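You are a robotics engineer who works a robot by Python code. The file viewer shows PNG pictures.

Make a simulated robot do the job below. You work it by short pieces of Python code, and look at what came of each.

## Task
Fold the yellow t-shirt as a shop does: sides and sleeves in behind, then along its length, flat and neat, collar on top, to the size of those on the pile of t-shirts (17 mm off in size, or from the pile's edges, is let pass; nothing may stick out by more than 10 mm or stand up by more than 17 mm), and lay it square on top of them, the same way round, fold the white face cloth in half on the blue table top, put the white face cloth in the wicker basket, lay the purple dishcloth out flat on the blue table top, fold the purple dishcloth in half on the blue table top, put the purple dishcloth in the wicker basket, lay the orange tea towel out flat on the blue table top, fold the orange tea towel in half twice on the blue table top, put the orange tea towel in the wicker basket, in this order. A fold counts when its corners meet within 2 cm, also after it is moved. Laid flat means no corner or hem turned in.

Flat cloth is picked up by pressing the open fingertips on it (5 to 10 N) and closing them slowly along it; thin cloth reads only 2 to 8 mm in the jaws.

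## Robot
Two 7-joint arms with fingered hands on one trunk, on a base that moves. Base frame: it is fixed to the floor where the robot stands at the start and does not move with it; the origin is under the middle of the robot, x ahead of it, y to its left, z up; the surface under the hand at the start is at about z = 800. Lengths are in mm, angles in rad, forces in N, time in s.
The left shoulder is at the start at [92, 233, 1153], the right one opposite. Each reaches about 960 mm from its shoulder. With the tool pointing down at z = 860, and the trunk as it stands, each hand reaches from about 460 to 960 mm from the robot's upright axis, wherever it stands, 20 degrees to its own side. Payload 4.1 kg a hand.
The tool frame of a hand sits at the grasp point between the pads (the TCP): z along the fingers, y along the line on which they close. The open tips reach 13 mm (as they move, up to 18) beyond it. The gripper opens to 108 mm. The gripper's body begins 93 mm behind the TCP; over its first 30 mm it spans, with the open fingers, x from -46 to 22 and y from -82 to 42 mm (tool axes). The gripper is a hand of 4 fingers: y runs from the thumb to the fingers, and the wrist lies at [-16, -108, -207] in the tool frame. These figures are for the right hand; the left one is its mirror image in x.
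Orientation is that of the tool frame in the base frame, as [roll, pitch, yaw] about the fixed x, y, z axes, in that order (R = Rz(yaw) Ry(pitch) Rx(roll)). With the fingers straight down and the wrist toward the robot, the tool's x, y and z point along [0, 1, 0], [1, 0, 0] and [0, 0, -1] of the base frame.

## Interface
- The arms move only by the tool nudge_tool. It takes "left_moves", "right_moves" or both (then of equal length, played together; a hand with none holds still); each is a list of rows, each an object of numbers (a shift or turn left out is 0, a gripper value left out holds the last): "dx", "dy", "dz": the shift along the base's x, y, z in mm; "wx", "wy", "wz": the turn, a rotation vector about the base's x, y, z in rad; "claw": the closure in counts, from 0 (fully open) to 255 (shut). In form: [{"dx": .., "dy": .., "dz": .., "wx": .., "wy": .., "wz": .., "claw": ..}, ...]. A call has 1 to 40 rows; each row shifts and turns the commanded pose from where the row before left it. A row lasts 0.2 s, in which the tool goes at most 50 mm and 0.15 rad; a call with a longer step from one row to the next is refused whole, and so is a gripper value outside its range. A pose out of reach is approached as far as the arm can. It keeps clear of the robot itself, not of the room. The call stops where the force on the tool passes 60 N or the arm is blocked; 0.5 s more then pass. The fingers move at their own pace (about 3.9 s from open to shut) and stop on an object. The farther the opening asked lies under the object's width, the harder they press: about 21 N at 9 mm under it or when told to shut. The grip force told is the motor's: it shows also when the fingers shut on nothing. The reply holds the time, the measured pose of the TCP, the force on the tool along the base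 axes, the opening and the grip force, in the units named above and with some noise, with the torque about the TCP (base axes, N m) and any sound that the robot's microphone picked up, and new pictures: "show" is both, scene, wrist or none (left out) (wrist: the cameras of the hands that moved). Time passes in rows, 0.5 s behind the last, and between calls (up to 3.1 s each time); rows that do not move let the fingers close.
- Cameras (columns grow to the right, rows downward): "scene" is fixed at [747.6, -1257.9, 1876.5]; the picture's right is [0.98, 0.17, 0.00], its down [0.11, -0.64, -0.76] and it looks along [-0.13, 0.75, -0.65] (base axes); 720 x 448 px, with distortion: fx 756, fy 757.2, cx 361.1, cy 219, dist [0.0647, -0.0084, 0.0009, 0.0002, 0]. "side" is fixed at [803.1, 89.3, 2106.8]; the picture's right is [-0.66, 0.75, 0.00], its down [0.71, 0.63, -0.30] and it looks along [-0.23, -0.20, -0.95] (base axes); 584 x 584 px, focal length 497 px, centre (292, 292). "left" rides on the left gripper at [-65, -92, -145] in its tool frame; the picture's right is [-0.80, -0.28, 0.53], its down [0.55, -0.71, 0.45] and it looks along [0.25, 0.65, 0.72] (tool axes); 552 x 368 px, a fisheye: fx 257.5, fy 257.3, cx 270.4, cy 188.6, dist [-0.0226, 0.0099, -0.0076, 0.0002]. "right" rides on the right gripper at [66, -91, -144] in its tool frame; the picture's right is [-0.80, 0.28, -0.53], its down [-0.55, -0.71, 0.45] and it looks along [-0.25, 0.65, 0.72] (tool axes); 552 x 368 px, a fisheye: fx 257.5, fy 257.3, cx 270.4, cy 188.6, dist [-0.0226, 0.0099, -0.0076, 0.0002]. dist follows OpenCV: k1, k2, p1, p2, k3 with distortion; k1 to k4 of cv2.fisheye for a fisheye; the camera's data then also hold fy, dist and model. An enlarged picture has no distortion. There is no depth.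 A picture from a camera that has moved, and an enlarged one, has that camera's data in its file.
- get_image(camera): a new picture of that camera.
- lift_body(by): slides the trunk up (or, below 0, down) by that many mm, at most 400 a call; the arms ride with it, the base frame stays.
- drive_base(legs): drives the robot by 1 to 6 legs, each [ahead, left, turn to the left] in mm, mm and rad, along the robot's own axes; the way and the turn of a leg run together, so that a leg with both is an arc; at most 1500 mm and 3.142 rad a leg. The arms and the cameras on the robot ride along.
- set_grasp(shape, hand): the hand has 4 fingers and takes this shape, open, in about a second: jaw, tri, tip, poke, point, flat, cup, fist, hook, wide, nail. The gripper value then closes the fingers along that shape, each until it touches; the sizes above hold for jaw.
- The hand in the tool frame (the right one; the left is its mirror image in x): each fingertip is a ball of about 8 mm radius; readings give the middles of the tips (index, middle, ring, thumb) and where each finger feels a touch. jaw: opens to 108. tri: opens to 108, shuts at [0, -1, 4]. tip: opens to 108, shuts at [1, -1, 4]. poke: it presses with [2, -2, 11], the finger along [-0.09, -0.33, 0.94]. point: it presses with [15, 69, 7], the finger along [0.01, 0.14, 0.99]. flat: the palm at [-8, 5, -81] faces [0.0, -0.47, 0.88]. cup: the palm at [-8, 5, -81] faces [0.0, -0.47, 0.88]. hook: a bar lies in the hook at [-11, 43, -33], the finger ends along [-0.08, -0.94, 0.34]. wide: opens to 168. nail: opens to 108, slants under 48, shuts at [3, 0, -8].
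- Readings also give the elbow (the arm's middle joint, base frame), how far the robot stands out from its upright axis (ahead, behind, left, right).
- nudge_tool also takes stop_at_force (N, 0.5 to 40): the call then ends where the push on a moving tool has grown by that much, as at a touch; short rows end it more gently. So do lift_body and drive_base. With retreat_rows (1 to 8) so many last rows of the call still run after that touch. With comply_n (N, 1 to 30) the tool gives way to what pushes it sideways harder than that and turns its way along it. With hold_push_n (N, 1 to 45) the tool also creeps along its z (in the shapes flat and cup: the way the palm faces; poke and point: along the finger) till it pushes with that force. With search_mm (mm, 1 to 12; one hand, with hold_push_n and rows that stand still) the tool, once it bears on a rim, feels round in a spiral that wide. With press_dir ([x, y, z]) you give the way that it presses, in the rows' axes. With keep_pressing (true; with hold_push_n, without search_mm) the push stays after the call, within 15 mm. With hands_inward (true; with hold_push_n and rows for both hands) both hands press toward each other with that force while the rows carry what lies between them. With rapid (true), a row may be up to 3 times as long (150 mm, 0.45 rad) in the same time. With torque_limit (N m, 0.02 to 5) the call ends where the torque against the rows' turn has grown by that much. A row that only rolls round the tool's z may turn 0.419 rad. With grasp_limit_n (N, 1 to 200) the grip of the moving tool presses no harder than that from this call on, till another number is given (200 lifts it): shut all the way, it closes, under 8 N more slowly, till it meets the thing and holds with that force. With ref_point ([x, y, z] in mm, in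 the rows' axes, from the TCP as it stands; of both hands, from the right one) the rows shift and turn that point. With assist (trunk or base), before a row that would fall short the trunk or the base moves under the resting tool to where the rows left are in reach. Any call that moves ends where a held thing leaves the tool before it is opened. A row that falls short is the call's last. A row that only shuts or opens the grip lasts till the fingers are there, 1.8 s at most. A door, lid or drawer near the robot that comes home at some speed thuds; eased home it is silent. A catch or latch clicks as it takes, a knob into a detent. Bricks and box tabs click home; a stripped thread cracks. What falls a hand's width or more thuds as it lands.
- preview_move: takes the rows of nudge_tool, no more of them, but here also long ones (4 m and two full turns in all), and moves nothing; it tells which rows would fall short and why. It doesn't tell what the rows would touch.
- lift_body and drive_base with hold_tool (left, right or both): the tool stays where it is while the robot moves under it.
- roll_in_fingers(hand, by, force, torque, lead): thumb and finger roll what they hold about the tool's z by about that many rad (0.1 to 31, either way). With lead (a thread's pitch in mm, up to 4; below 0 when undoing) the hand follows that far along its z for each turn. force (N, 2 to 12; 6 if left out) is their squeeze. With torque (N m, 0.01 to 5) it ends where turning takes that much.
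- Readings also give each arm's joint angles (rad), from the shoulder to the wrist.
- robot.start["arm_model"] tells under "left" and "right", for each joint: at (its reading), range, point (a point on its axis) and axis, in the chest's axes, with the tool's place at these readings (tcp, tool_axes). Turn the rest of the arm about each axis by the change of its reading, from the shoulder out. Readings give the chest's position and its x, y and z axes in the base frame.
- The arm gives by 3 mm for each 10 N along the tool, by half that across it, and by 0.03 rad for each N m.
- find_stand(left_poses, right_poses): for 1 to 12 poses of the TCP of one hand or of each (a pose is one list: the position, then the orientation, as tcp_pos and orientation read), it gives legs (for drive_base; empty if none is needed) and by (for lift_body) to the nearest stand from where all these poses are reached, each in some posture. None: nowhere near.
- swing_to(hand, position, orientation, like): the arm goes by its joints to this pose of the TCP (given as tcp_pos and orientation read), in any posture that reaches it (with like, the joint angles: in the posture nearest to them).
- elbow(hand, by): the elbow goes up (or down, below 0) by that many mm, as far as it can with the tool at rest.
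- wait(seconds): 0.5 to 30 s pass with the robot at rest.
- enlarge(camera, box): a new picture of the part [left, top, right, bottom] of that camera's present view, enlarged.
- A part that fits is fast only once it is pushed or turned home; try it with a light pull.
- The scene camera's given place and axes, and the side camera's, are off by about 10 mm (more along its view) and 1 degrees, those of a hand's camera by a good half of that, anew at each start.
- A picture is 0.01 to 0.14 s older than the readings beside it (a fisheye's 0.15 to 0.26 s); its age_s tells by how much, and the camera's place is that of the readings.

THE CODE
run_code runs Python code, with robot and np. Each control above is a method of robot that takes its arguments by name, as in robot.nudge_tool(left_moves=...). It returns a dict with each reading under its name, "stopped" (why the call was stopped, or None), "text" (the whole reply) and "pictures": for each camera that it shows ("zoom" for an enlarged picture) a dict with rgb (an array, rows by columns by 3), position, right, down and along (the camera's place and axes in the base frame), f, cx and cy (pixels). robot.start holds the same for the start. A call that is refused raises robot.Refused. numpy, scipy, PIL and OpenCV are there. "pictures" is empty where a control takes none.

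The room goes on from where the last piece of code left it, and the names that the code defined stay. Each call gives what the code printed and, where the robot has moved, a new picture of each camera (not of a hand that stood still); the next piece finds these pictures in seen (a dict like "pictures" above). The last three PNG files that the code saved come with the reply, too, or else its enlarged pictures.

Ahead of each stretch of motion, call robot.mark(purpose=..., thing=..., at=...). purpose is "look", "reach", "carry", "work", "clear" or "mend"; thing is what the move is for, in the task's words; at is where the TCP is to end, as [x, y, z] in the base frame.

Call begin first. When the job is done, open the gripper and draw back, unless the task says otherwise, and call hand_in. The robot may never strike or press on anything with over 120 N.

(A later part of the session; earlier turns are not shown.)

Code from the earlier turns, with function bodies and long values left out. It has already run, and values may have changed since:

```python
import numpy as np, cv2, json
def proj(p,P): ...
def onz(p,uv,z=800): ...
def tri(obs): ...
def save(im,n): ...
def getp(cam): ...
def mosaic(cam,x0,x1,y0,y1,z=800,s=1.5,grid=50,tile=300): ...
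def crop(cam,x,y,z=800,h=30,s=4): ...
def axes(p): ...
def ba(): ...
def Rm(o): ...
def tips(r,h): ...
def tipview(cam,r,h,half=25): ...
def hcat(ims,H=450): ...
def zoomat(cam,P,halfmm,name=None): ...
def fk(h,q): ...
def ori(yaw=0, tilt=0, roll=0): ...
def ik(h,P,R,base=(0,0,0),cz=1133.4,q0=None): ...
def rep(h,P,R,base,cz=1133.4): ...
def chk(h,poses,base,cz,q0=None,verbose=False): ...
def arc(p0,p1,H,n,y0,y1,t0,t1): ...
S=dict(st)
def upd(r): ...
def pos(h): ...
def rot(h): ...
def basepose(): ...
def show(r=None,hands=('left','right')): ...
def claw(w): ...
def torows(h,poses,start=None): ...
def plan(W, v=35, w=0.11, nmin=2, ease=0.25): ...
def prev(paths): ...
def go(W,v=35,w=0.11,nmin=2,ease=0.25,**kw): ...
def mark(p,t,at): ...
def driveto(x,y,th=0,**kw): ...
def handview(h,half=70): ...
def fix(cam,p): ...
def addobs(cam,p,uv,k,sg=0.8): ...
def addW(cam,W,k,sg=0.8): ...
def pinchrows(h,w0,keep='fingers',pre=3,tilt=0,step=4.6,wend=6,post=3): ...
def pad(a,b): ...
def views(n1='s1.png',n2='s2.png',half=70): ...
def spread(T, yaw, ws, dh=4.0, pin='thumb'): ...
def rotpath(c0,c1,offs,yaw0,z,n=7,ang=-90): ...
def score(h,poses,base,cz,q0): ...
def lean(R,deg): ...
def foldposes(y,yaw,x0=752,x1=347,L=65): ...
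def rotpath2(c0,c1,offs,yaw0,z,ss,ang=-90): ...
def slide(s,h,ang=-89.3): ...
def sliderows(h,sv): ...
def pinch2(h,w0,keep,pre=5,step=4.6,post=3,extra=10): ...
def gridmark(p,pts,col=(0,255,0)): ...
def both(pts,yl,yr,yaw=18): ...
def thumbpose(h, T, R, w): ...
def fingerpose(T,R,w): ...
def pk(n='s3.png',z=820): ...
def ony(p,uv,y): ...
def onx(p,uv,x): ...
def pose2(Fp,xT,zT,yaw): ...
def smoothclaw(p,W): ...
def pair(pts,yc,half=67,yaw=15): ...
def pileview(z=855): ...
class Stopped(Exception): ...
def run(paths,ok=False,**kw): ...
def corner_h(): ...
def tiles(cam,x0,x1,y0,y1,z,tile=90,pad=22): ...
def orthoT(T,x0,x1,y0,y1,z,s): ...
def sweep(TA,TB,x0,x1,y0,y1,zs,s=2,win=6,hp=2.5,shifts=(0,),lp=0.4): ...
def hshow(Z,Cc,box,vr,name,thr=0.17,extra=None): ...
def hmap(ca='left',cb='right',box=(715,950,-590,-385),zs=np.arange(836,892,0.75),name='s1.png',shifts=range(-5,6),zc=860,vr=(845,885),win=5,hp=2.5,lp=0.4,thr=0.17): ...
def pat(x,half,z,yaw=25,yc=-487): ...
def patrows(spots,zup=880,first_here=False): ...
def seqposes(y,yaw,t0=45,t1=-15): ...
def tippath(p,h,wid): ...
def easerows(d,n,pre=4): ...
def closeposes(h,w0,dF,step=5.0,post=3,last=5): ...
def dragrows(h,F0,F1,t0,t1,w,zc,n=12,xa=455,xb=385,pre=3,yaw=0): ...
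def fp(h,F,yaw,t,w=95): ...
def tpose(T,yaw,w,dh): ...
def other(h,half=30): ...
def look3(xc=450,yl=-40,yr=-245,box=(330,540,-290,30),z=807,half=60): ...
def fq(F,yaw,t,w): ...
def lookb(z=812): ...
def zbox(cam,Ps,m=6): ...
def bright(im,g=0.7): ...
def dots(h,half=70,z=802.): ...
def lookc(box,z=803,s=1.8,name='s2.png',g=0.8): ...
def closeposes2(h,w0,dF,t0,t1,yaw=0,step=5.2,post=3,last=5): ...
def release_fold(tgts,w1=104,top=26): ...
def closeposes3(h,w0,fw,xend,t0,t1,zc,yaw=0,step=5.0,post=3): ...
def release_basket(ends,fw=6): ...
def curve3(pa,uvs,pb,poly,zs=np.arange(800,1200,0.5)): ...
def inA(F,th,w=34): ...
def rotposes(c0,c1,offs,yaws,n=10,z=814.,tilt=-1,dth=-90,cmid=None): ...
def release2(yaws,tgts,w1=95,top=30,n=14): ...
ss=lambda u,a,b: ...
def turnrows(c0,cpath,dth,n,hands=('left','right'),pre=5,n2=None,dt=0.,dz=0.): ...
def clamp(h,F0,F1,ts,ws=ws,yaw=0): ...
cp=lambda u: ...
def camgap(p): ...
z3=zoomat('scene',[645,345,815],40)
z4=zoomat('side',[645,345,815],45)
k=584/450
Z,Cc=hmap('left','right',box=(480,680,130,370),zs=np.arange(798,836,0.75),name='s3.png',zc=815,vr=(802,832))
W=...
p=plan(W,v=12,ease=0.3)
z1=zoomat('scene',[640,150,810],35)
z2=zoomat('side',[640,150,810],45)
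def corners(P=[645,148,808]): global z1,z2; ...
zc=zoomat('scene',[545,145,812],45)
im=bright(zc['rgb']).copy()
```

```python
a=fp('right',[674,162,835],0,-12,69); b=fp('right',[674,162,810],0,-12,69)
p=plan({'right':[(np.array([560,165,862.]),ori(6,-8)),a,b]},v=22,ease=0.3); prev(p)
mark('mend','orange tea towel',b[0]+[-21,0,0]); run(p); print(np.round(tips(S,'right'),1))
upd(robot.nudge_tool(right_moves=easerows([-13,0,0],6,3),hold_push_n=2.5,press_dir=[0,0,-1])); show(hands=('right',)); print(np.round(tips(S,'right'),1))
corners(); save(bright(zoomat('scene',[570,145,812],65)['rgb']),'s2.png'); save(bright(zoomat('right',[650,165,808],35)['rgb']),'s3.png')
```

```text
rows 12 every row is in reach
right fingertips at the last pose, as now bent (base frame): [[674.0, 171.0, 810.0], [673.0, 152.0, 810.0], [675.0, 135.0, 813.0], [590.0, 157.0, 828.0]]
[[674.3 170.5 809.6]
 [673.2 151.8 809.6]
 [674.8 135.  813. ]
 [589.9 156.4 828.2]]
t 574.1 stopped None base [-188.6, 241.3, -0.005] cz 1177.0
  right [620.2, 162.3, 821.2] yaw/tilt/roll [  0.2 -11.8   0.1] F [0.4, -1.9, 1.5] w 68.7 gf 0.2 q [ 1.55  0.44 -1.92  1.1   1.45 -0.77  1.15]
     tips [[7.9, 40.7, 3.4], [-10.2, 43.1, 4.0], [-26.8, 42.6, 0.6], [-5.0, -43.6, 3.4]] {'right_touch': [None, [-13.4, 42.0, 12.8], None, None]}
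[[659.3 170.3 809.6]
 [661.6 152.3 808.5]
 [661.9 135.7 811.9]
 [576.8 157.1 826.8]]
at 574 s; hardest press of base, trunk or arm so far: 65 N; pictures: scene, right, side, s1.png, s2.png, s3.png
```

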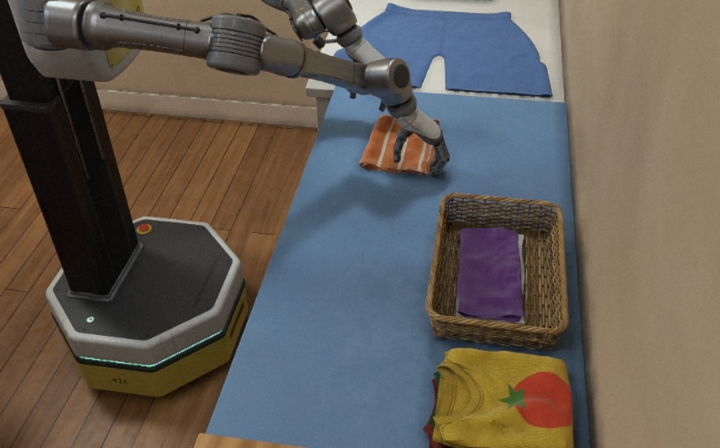

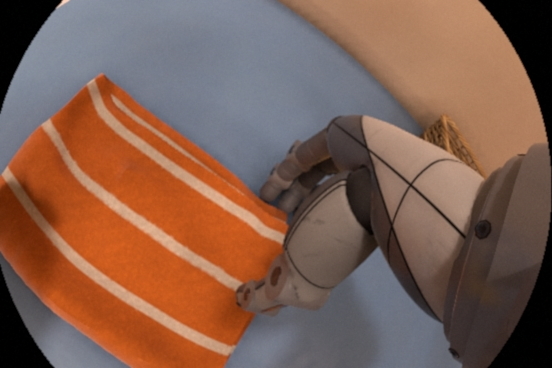

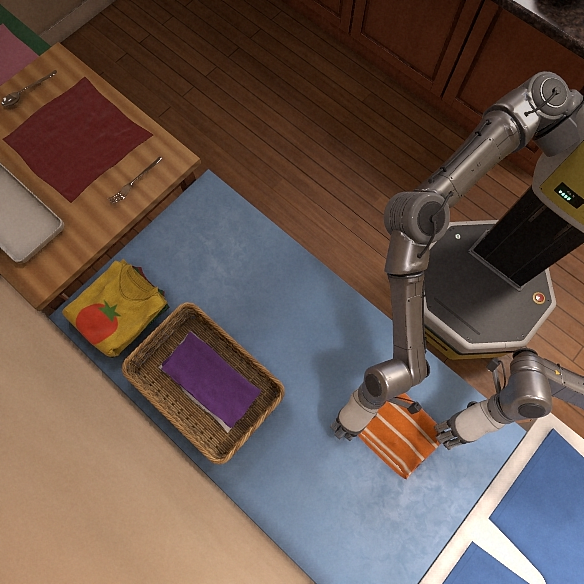

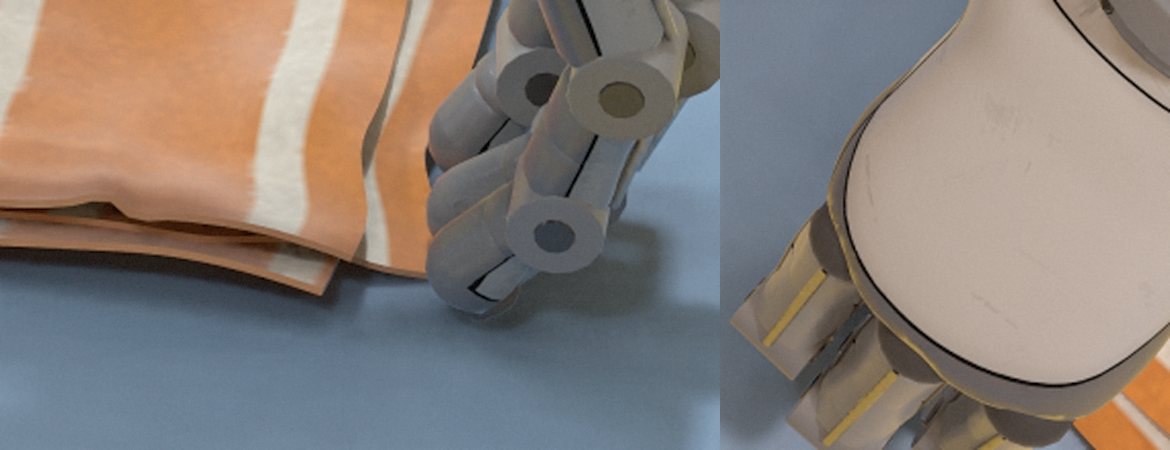

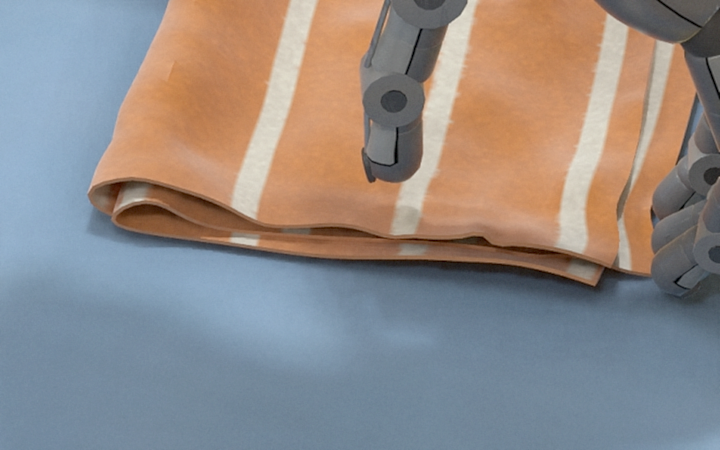

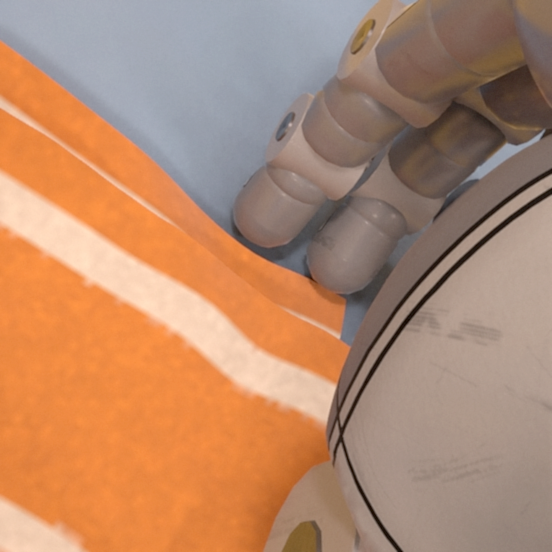

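```python
upd(robot.nudge_tool(right_moves=easerows([-10.5,0,0],7,1),hold_push_n=2.5,press_dir=[0,0,-1])); print(np.round(tips(S,'right'),1))
a=zoomat('scene',[645,148,808],35)['rgb']; b=zoomat('scene',[570,145,812],65)['rgb']; save(bright(np.hstack([a,b])),'s3.png')
P=pos('right'); go({'right':[(P+[5,0,6],rot('right')),(P+[4,0,32],rot('right')),fp('right',[570,163,862],8,-6,69)]},v=20)
corners(); save(bright(zoomat('scene',[570,145,812],65)['rgb']),'s2.png')
```

```text
[[649.8 171.2 809.2]
 [650.  152.9 809.1]
 [651.5 135.5 812. ]
 [566.4 156.9 826.9]]
at 578 s; hardest press of base, trunk or arm so far: 65 N; pictures: scene, right, side, s3.png, s1.png, s2.png
```

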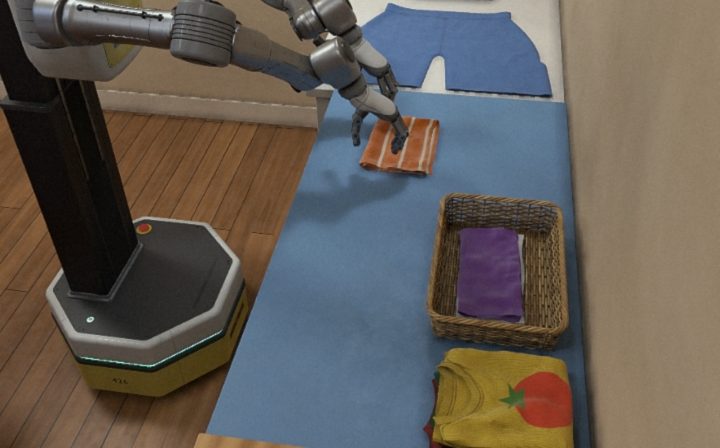

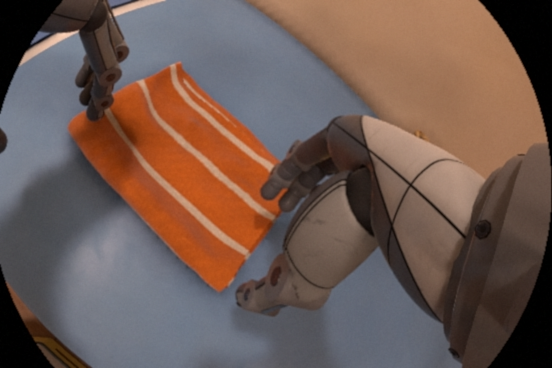

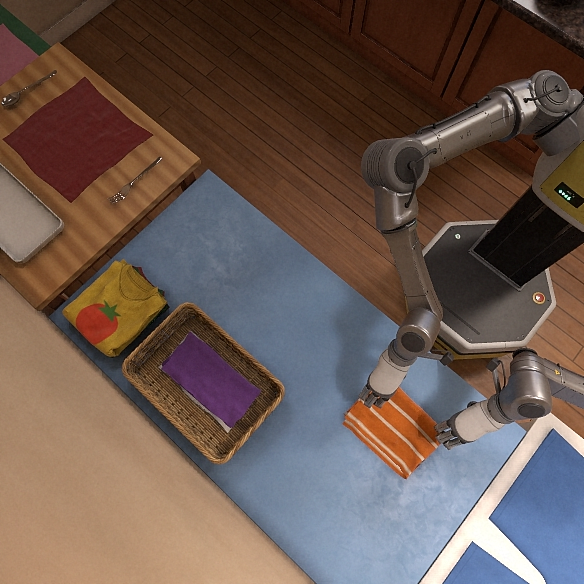

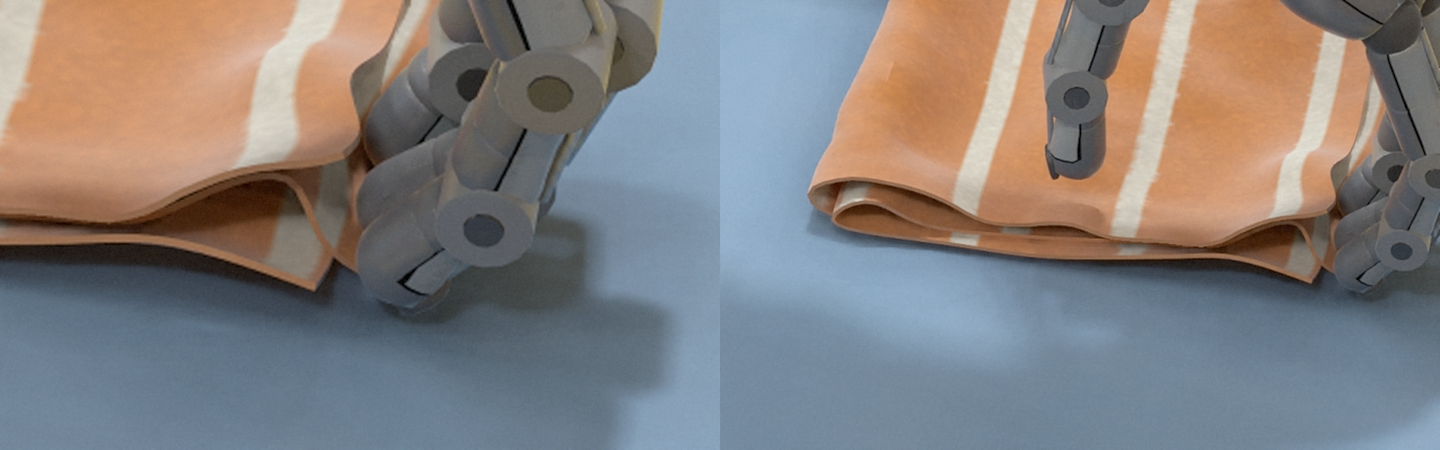

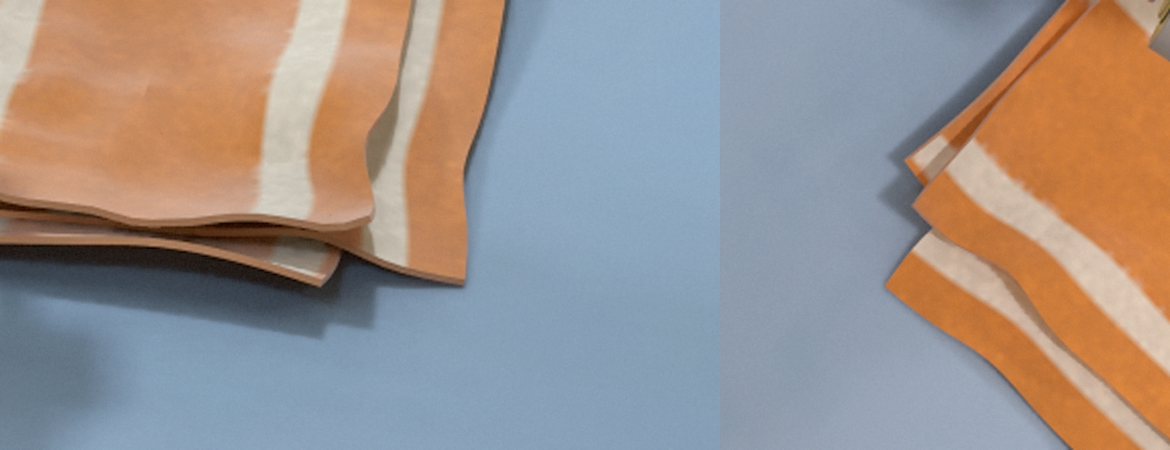

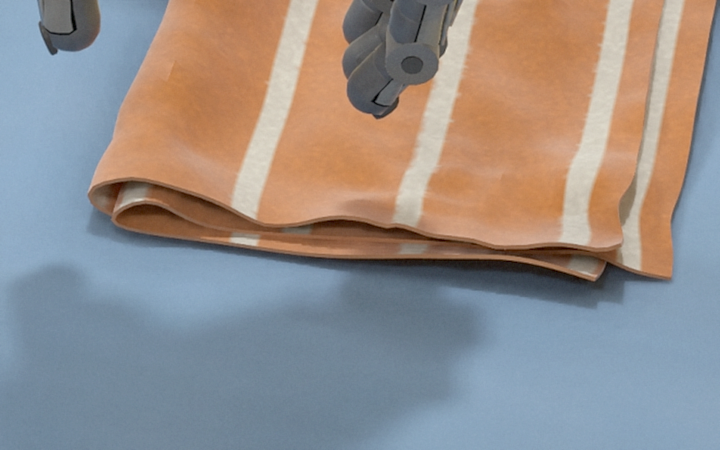

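```python
mark('mend','orange tea towel',[640,161,818])
driveto(-125,241,-0.005)
def fpose(F,w,dh,yaw=0):   # fingers' middle at F, thumb's middle dh higher
    g=w+16.5; t=-np.degrees(np.arcsin((dh-1.0)/g)); R=ori(yaw,t); return (np.array(F,float)-R@[0,g/2,4.3],R,claw(w))
a=fpose([672,161,840],13,10.5); b=fpose([672,161,813],13,10.5)
print(rep('right',b[0],b[1],basepose(),1178))
p=plan({'right':[a,b]},v=12,w=0.08,ease=0.3); p['right']=[(P,R,claw(13)) for P,R,c in p['right']]+[b]*2; prev(p); run(p); show(hands=('right',)); print(np.round(tips(S,'right'),1))
save(bright(zoomat('scene',[650,150,810],40)['rgb']),'s1.png'); save(bright(zoomat('right',[650,165,808],35)['rgb']),'s2.png')
```

```text
r [659 161 822] e=0 m=0.65(j6) q=[ 1.1  0.3 -0.9  1.   0.8 -1.4  0.8] el=[ 322  -17 1048]
rows 14 every row is in reach
right fingertips at the last pose, as now bent (base frame): [[700.0, 171.0, 804.0], [700.0, 152.0, 804.0], [701.0, 135.0, 806.0], [619.0, 157.0, 832.0]]
t 582.8 stopped None base [-122.9, 237.3, -0.005] cz 1176.8
  right [659.9, 161.4, 821.3] yaw/tilt/roll [  0.1 -18.8   0.1] F [2.1, -1.2, 0.9] w 13.9 gf 0.1 q [ 1.56  0.44 -1.89  1.09  1.6  -0.86  1.03]
     tips [[8.4, 14.2, 4.1], [-10.0, 14.6, 3.5], [-26.7, 15.1, 1.3], [0.3, -13.6, 2.8]] {'right_touch': [[13.4, 43.8, 11.5], [-14.0, 42.0, 13.3], None, None]}
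[[672.  169.8 812.9]
 [672.6 151.4 813.3]
 [673.8 134.7 815.2]
 [646.1 161.7 823. ]]
at 583 s; hardest press of base, trunk or arm so far: 65 N; pictures: scene, right, left, side, s1.png, s2.png
```

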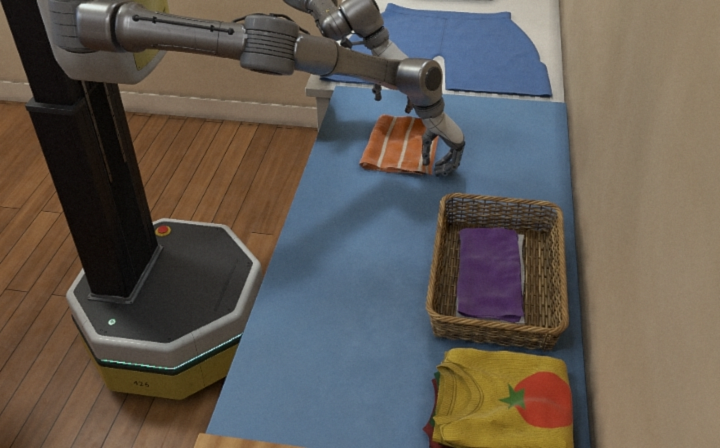

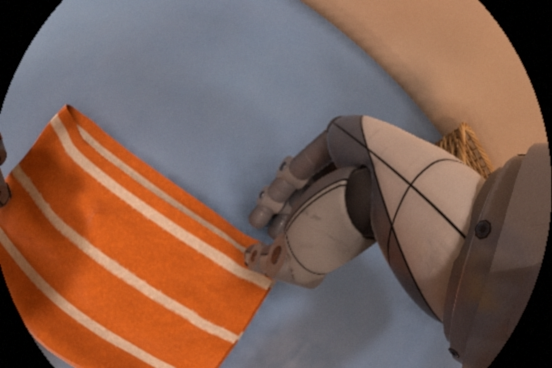

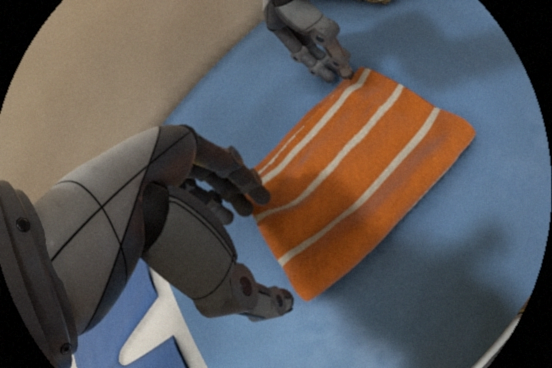

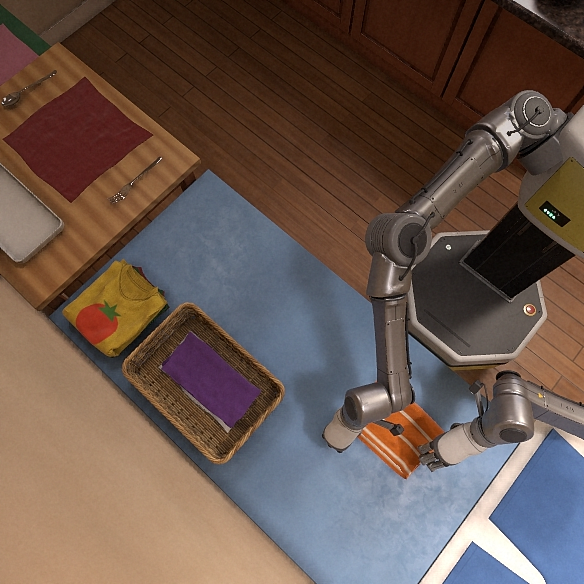

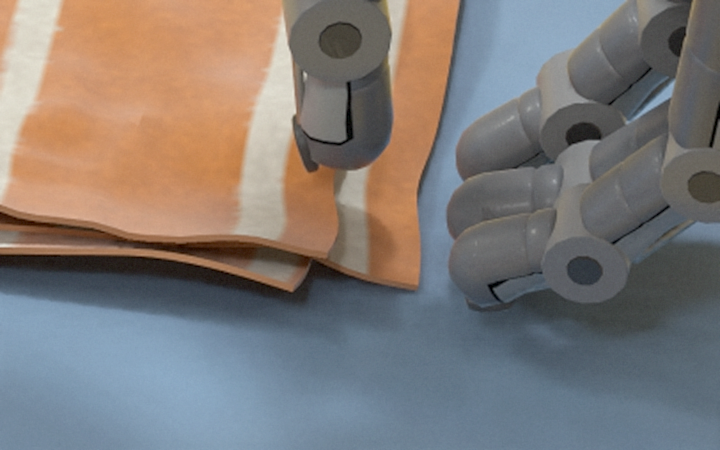

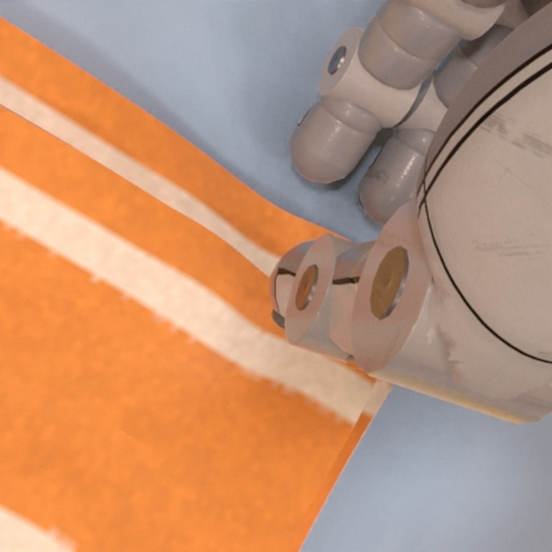

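```python
S.pop('right_touch',None)
rows=[dict(dz=-1.5),dict(dz=-0.8)]+easerows([-23,0,0],12,3)
upd(robot.nudge_tool(right_moves=rows,hold_push_n=2.5,press_dir=[0,0,-1])); show(hands=('right',)); print(np.round(tips(S,'right'),1))
save(bright(np.hstack([zoomat('scene',[645,148,808],35)['rgb'],zoomat('scene',[570,145,812],65)['rgb']])),'s1.png'); save(bright(np.hstack([zoomat('left',[620,180,808],55)['rgb'],zoomat('right',[630,175,808],45)['rgb']])),'s2.png')
```

```text
t 586.6 stopped None base [-122.9, 237.3, -0.005] cz 1176.8
  right [637.4, 161.8, 817.6] yaw/tilt/roll [  0.1 -18.6   0.2] F [1.0, -2.4, 2.7] w 13.6 gf 0.0 q [ 1.58  0.5  -1.92  1.24  1.52 -0.83  1.15]
     tips [[8.4, 14.2, 4.1], [-10.0, 14.6, 3.5], [-26.7, 15.1, 1.3], [0.0, -15.0, 2.9]] {'right_touch': [[4.0, 16.3, 13.1], None, None, None]}
[[649.5 170.2 809.2]
 [650.1 151.8 809.6]
 [651.3 135.1 811.5]
 [622.3 161.8 819.6]]
at 587 s; hardest press of base, trunk or arm so far: 65 N; pictures: scene, right, side, s1.png, s2.png
```

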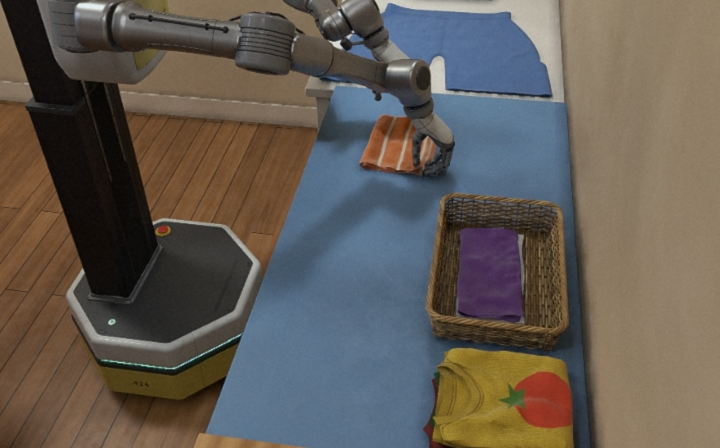

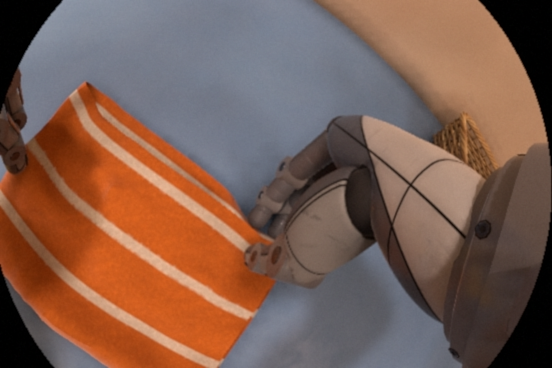

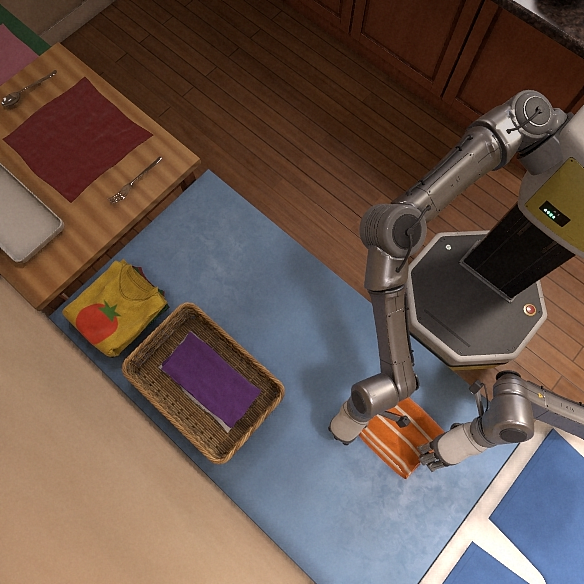

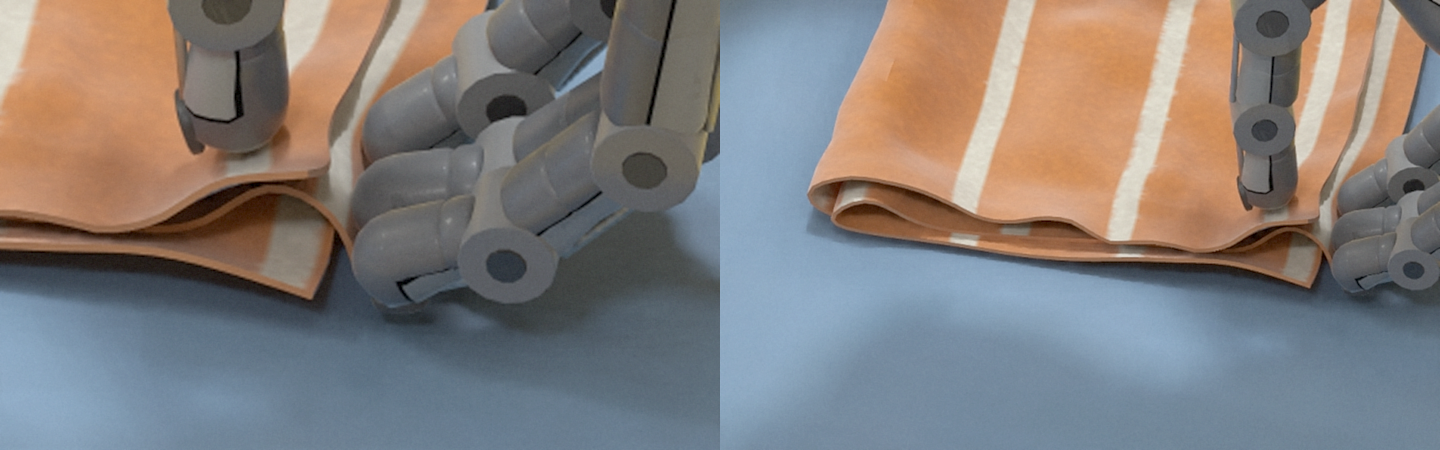

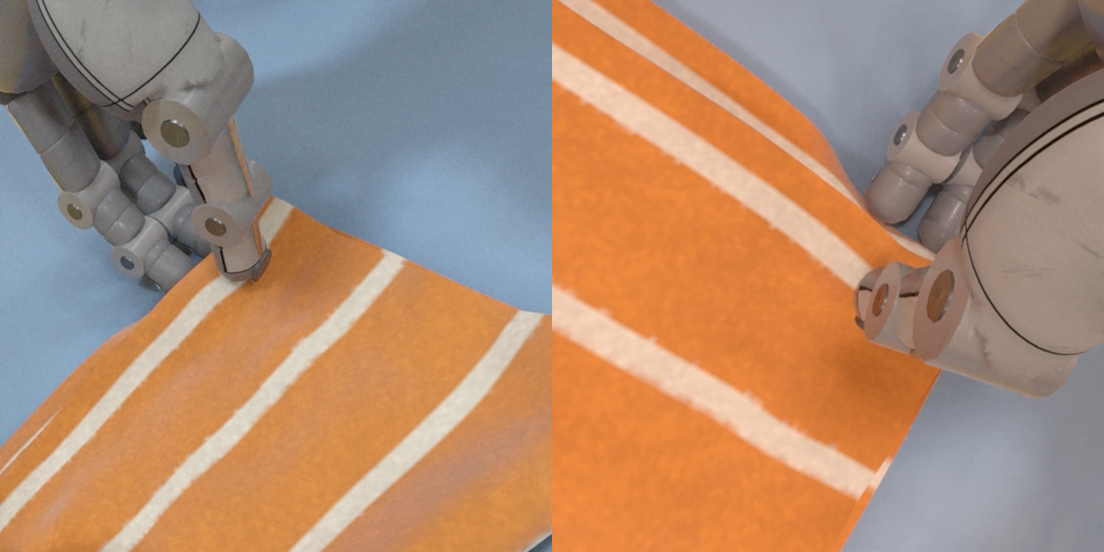

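```python
a=zoomat('scene',[650,330,815],40); b=zoomat('side',[650,330,815],45); c=zoomat('right',[650,320,815],50); d=zoomat('left',[650,320,815],45)
save(bright(hcat([a['rgb'],b['rgb']])),'s1.png'); save(bright(np.hstack([d['rgb'],c['rgb']])),'s2.png')
save(bright(mosaic('side',560,690,230,370,z=812,s=5,grid=10)),'s3.png')
```

```text
at 587 s; hardest press of base, trunk or arm so far: 65 N; pictures: s1.png, s2.png, s3.png
```

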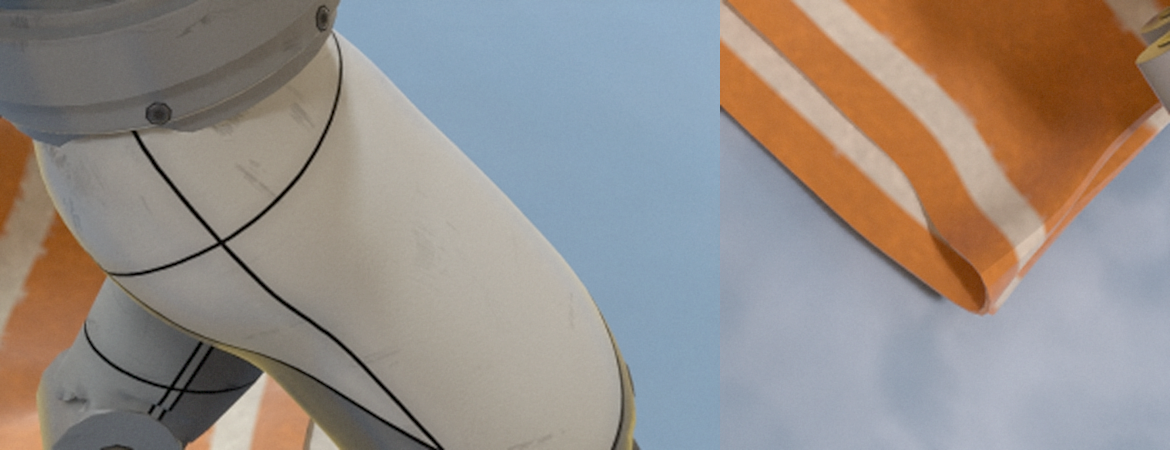

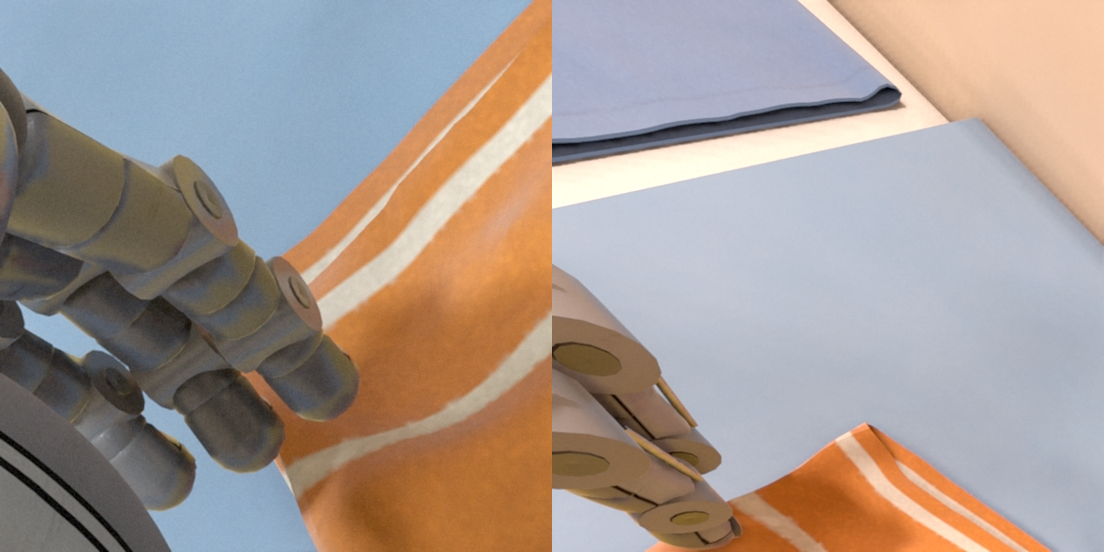

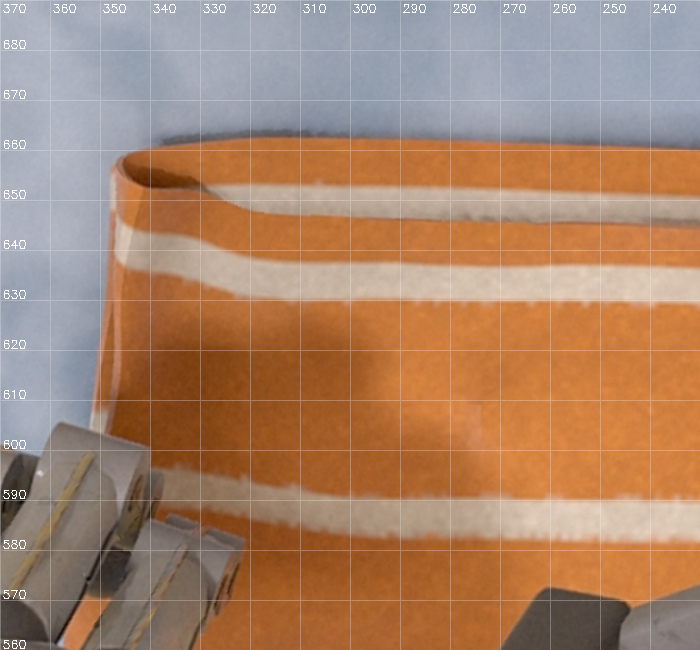

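```python
S.pop('right_touch',None)
out=[]
for w,x,z,t in ((10,650,809.8,-19),(7,649.5,810.3,-20),(3,649,811,-21),(0,648.5,812,-21),(0,648.5,812,-21),(0,648.5,812,-21)):
    P,R,c=fingerpose([x,161.5,z],ori(0,t),max(w,3)); out.append((P,R,claw(w)))
run({'right':out},grasp_limit_n=12); show(hands=('right',)); print(np.round(tips(S,'right'),1))
save(bright(np.hstack([zoomat('scene',[635,148,808],35)['rgb'],zoomat('scene',[570,145,812],65)['rgb']])),'s1.png'); save(bright(np.hstack([zoomat('left',[630,170,808],40)['rgb'],zoomat('right',[635,170,808],30)['rgb']])),'s2.png')
```

```text
t 588.3 stopped None base [-122.9, 237.3, -0.005] cz 1176.8
  right [640.7, 161.5, 817.8] yaw/tilt/roll [  0.  -21.1  -0.3] F [0.3, -1.0, 0.3] w 7.5 gf 11.6 q [ 1.56  0.47 -1.88  1.15  1.6  -0.88  1.05]
     tips [[7.4, 9.0, 2.9], [-10.0, 9.1, 3.1], [-27.0, 6.1, 1.1], [2.2, -4.8, 1.5]] {}
[[648.  168.9 811.8]
 [648.1 151.5 811.7]
 [646.1 134.5 814.7]
 [635.7 163.7 818.1]]
at 588 s; hardest press of base, trunk or arm so far: 65 N; pictures: scene, right, side, s1.png, s2.png
```

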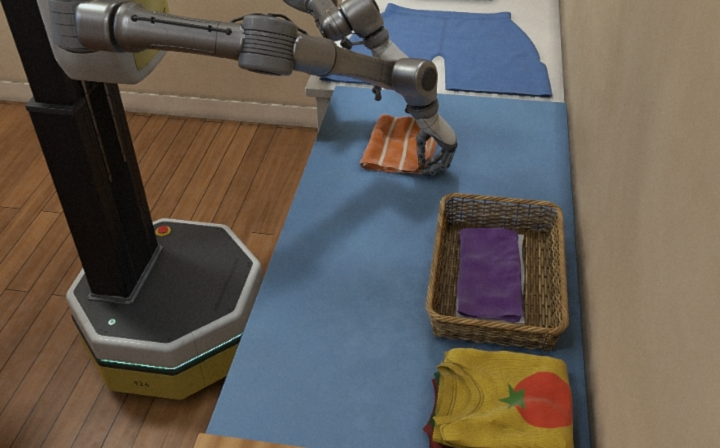

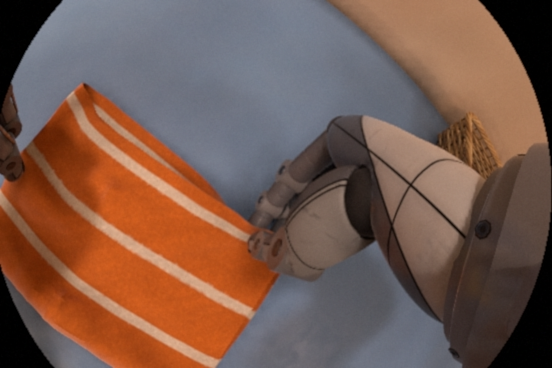

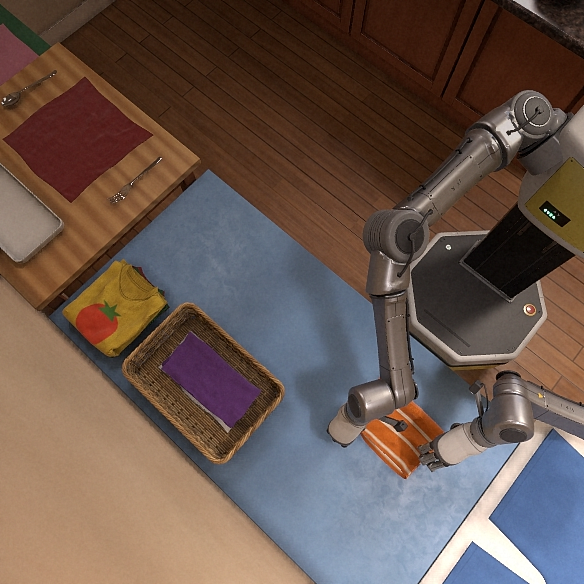

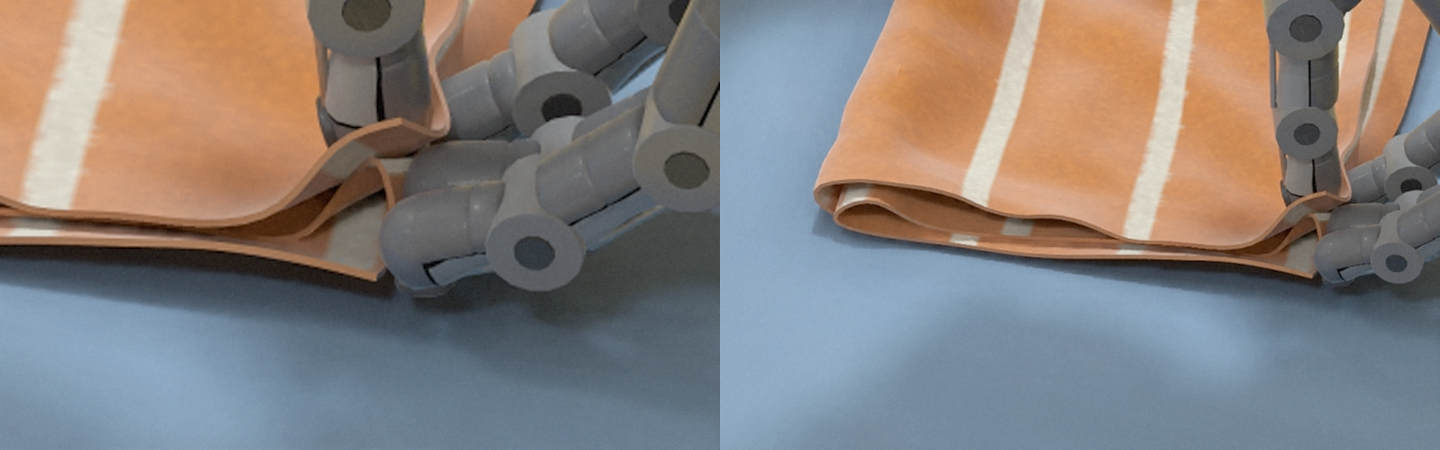

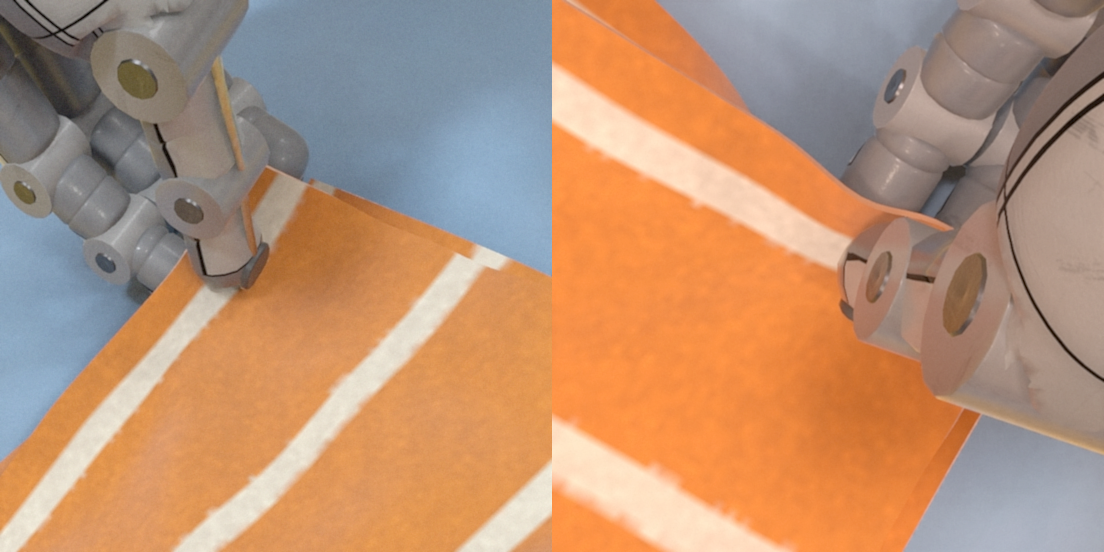

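```python
W={'right':[([640.5,161.5,822],ori(0,-16)),([634,160.5,822],ori(0,-10)),([624,159,821],ori(0,-8))]}
mark('mend','orange tea towel',W['right'][-1][0]); go(W,v=4,w=0.05,ease=0.2); show(hands=('right',)); print(np.round(tips(S,'right'),1))
save(bright(np.hstack([zoomat('scene',[635,148,808],35)['rgb'],zoomat('scene',[570,145,812],65)['rgb']])),'s1.png'); save(bright(np.hstack([zoomat('left',[610,180,808],60)['rgb'],zoomat('right',[620,180,808],50)['rgb']])),'s2.png')
```

```text
t 591.3 stopped None base [-122.9, 237.3, -0.005] cz 1177.4
  right [624.5, 159.0, 821.1] yaw/tilt/roll [-0.  -8.1  0.3] F [0.6, -1.5, -1.5] w 7.5 gf 12.2 q [ 1.6   0.6  -2.01  1.5   1.09 -0.74  1.6 ]
     tips [[7.4, 9.0, 2.9], [-10.0, 9.1, 3.1], [-27.0, 6.1, 1.1], [2.2, -4.8, 1.5]] {}
[[633.  166.4 817. ]
 [633.1 149.  816.7]
 [630.4 132.  819. ]
 [619.5 161.2 820.3]]
at 591 s; hardest press of base, trunk or arm so far: 65 N; pictures: scene, right, side, s1.png, s2.png
```

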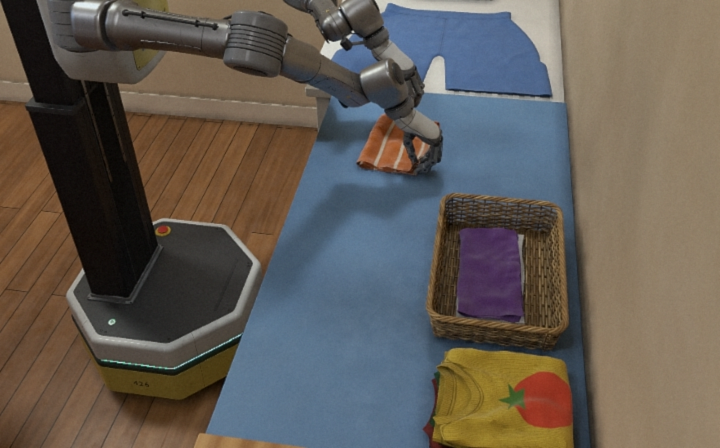

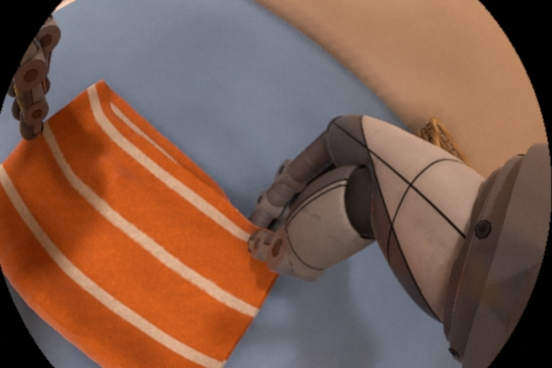

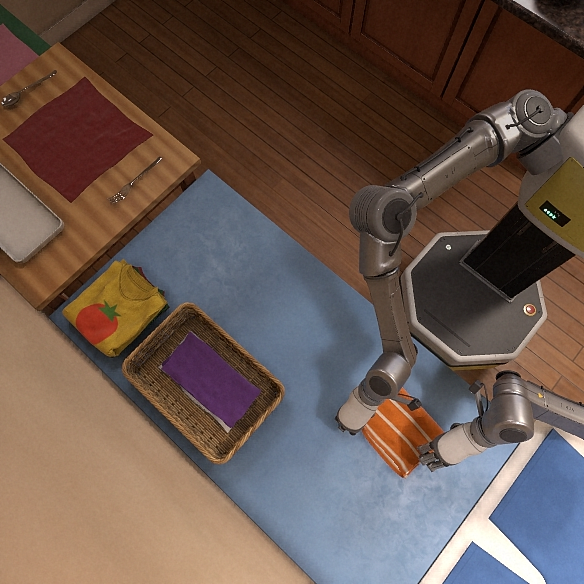

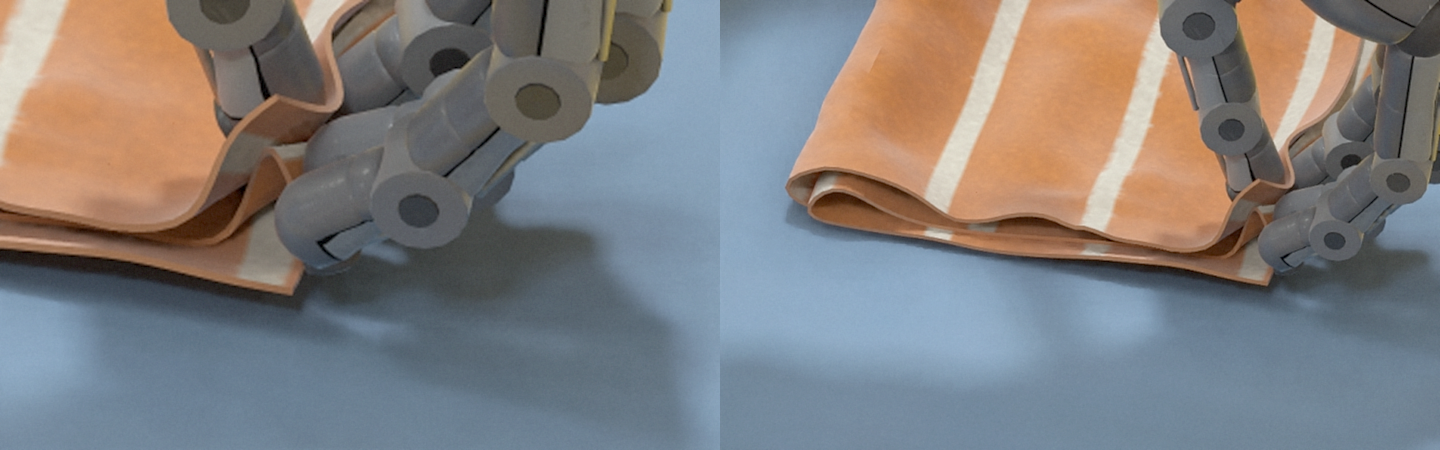

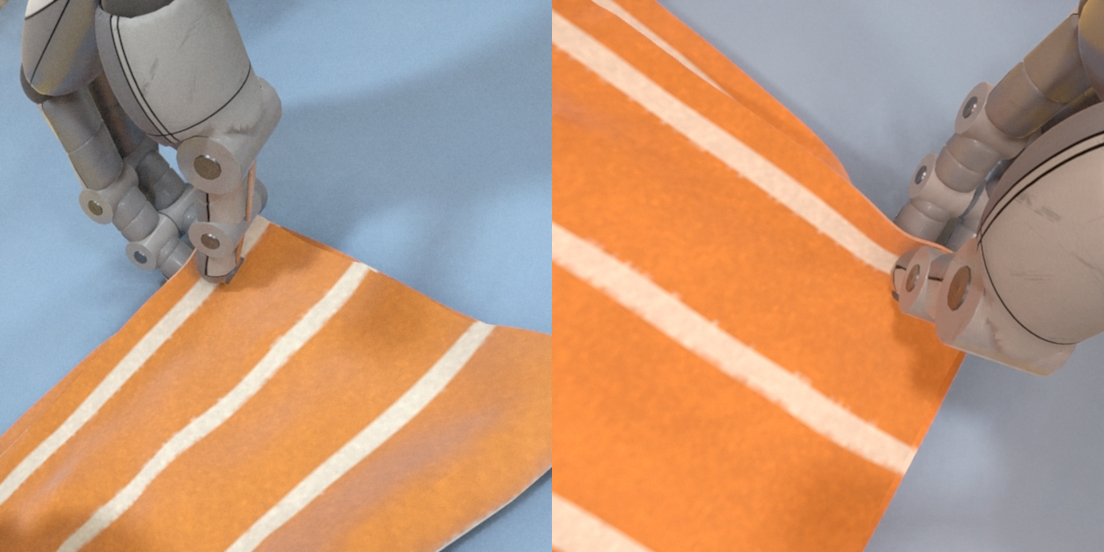

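```python
T1a=onz(zoomat('scene',[635,148,808],35),(294,294),806); print(T1a)
W={'right':[([624.5,159,830],ori(0,-12)),([623,159,835],ori(0,-16)),([610,158,835],ori(0,-18))]}
go(W,v=4,w=0.05,ease=0.2); show(hands=('right',)); print(np.round(tips(S,'right'),1))
save(bright(np.hstack([zoomat('scene',[635,148,808],35)['rgb'],zoomat('scene',[570,145,812],65)['rgb']])),'s1.png'); save(bright(np.hstack([zoomat('left',[610,180,808],60)['rgb'],zoomat('right',[620,180,808],50)['rgb']])),'s2.png')
```

```text
[627.31724326 131.16109107 806.        ]
t 593.6 stopped None base [-122.9, 237.3, -0.005] cz 1178.0
  right [610.2, 157.9, 835.2] yaw/tilt/roll [ -0.2 -17.9  -0.2] F [1.1, -1.2, 0.1] w 7.5 gf 12.0 q [ 1.65  0.57 -1.98  1.43  1.46 -0.8   1.31]
     tips [[7.4, 9.0, 2.9], [-10.5, 8.7, 1.8], [-27.0, 6.1, 1.1], [2.2, -4.8, 1.5]] {}
[[617.9 165.3 829.7]
 [617.9 147.4 830.8]
 [615.6 130.9 832.4]
 [605.2 160.1 835.2]]
at 594 s; hardest press of base, trunk or arm so far: 65 N; pictures: scene, right, side, s1.png, s2.png
```

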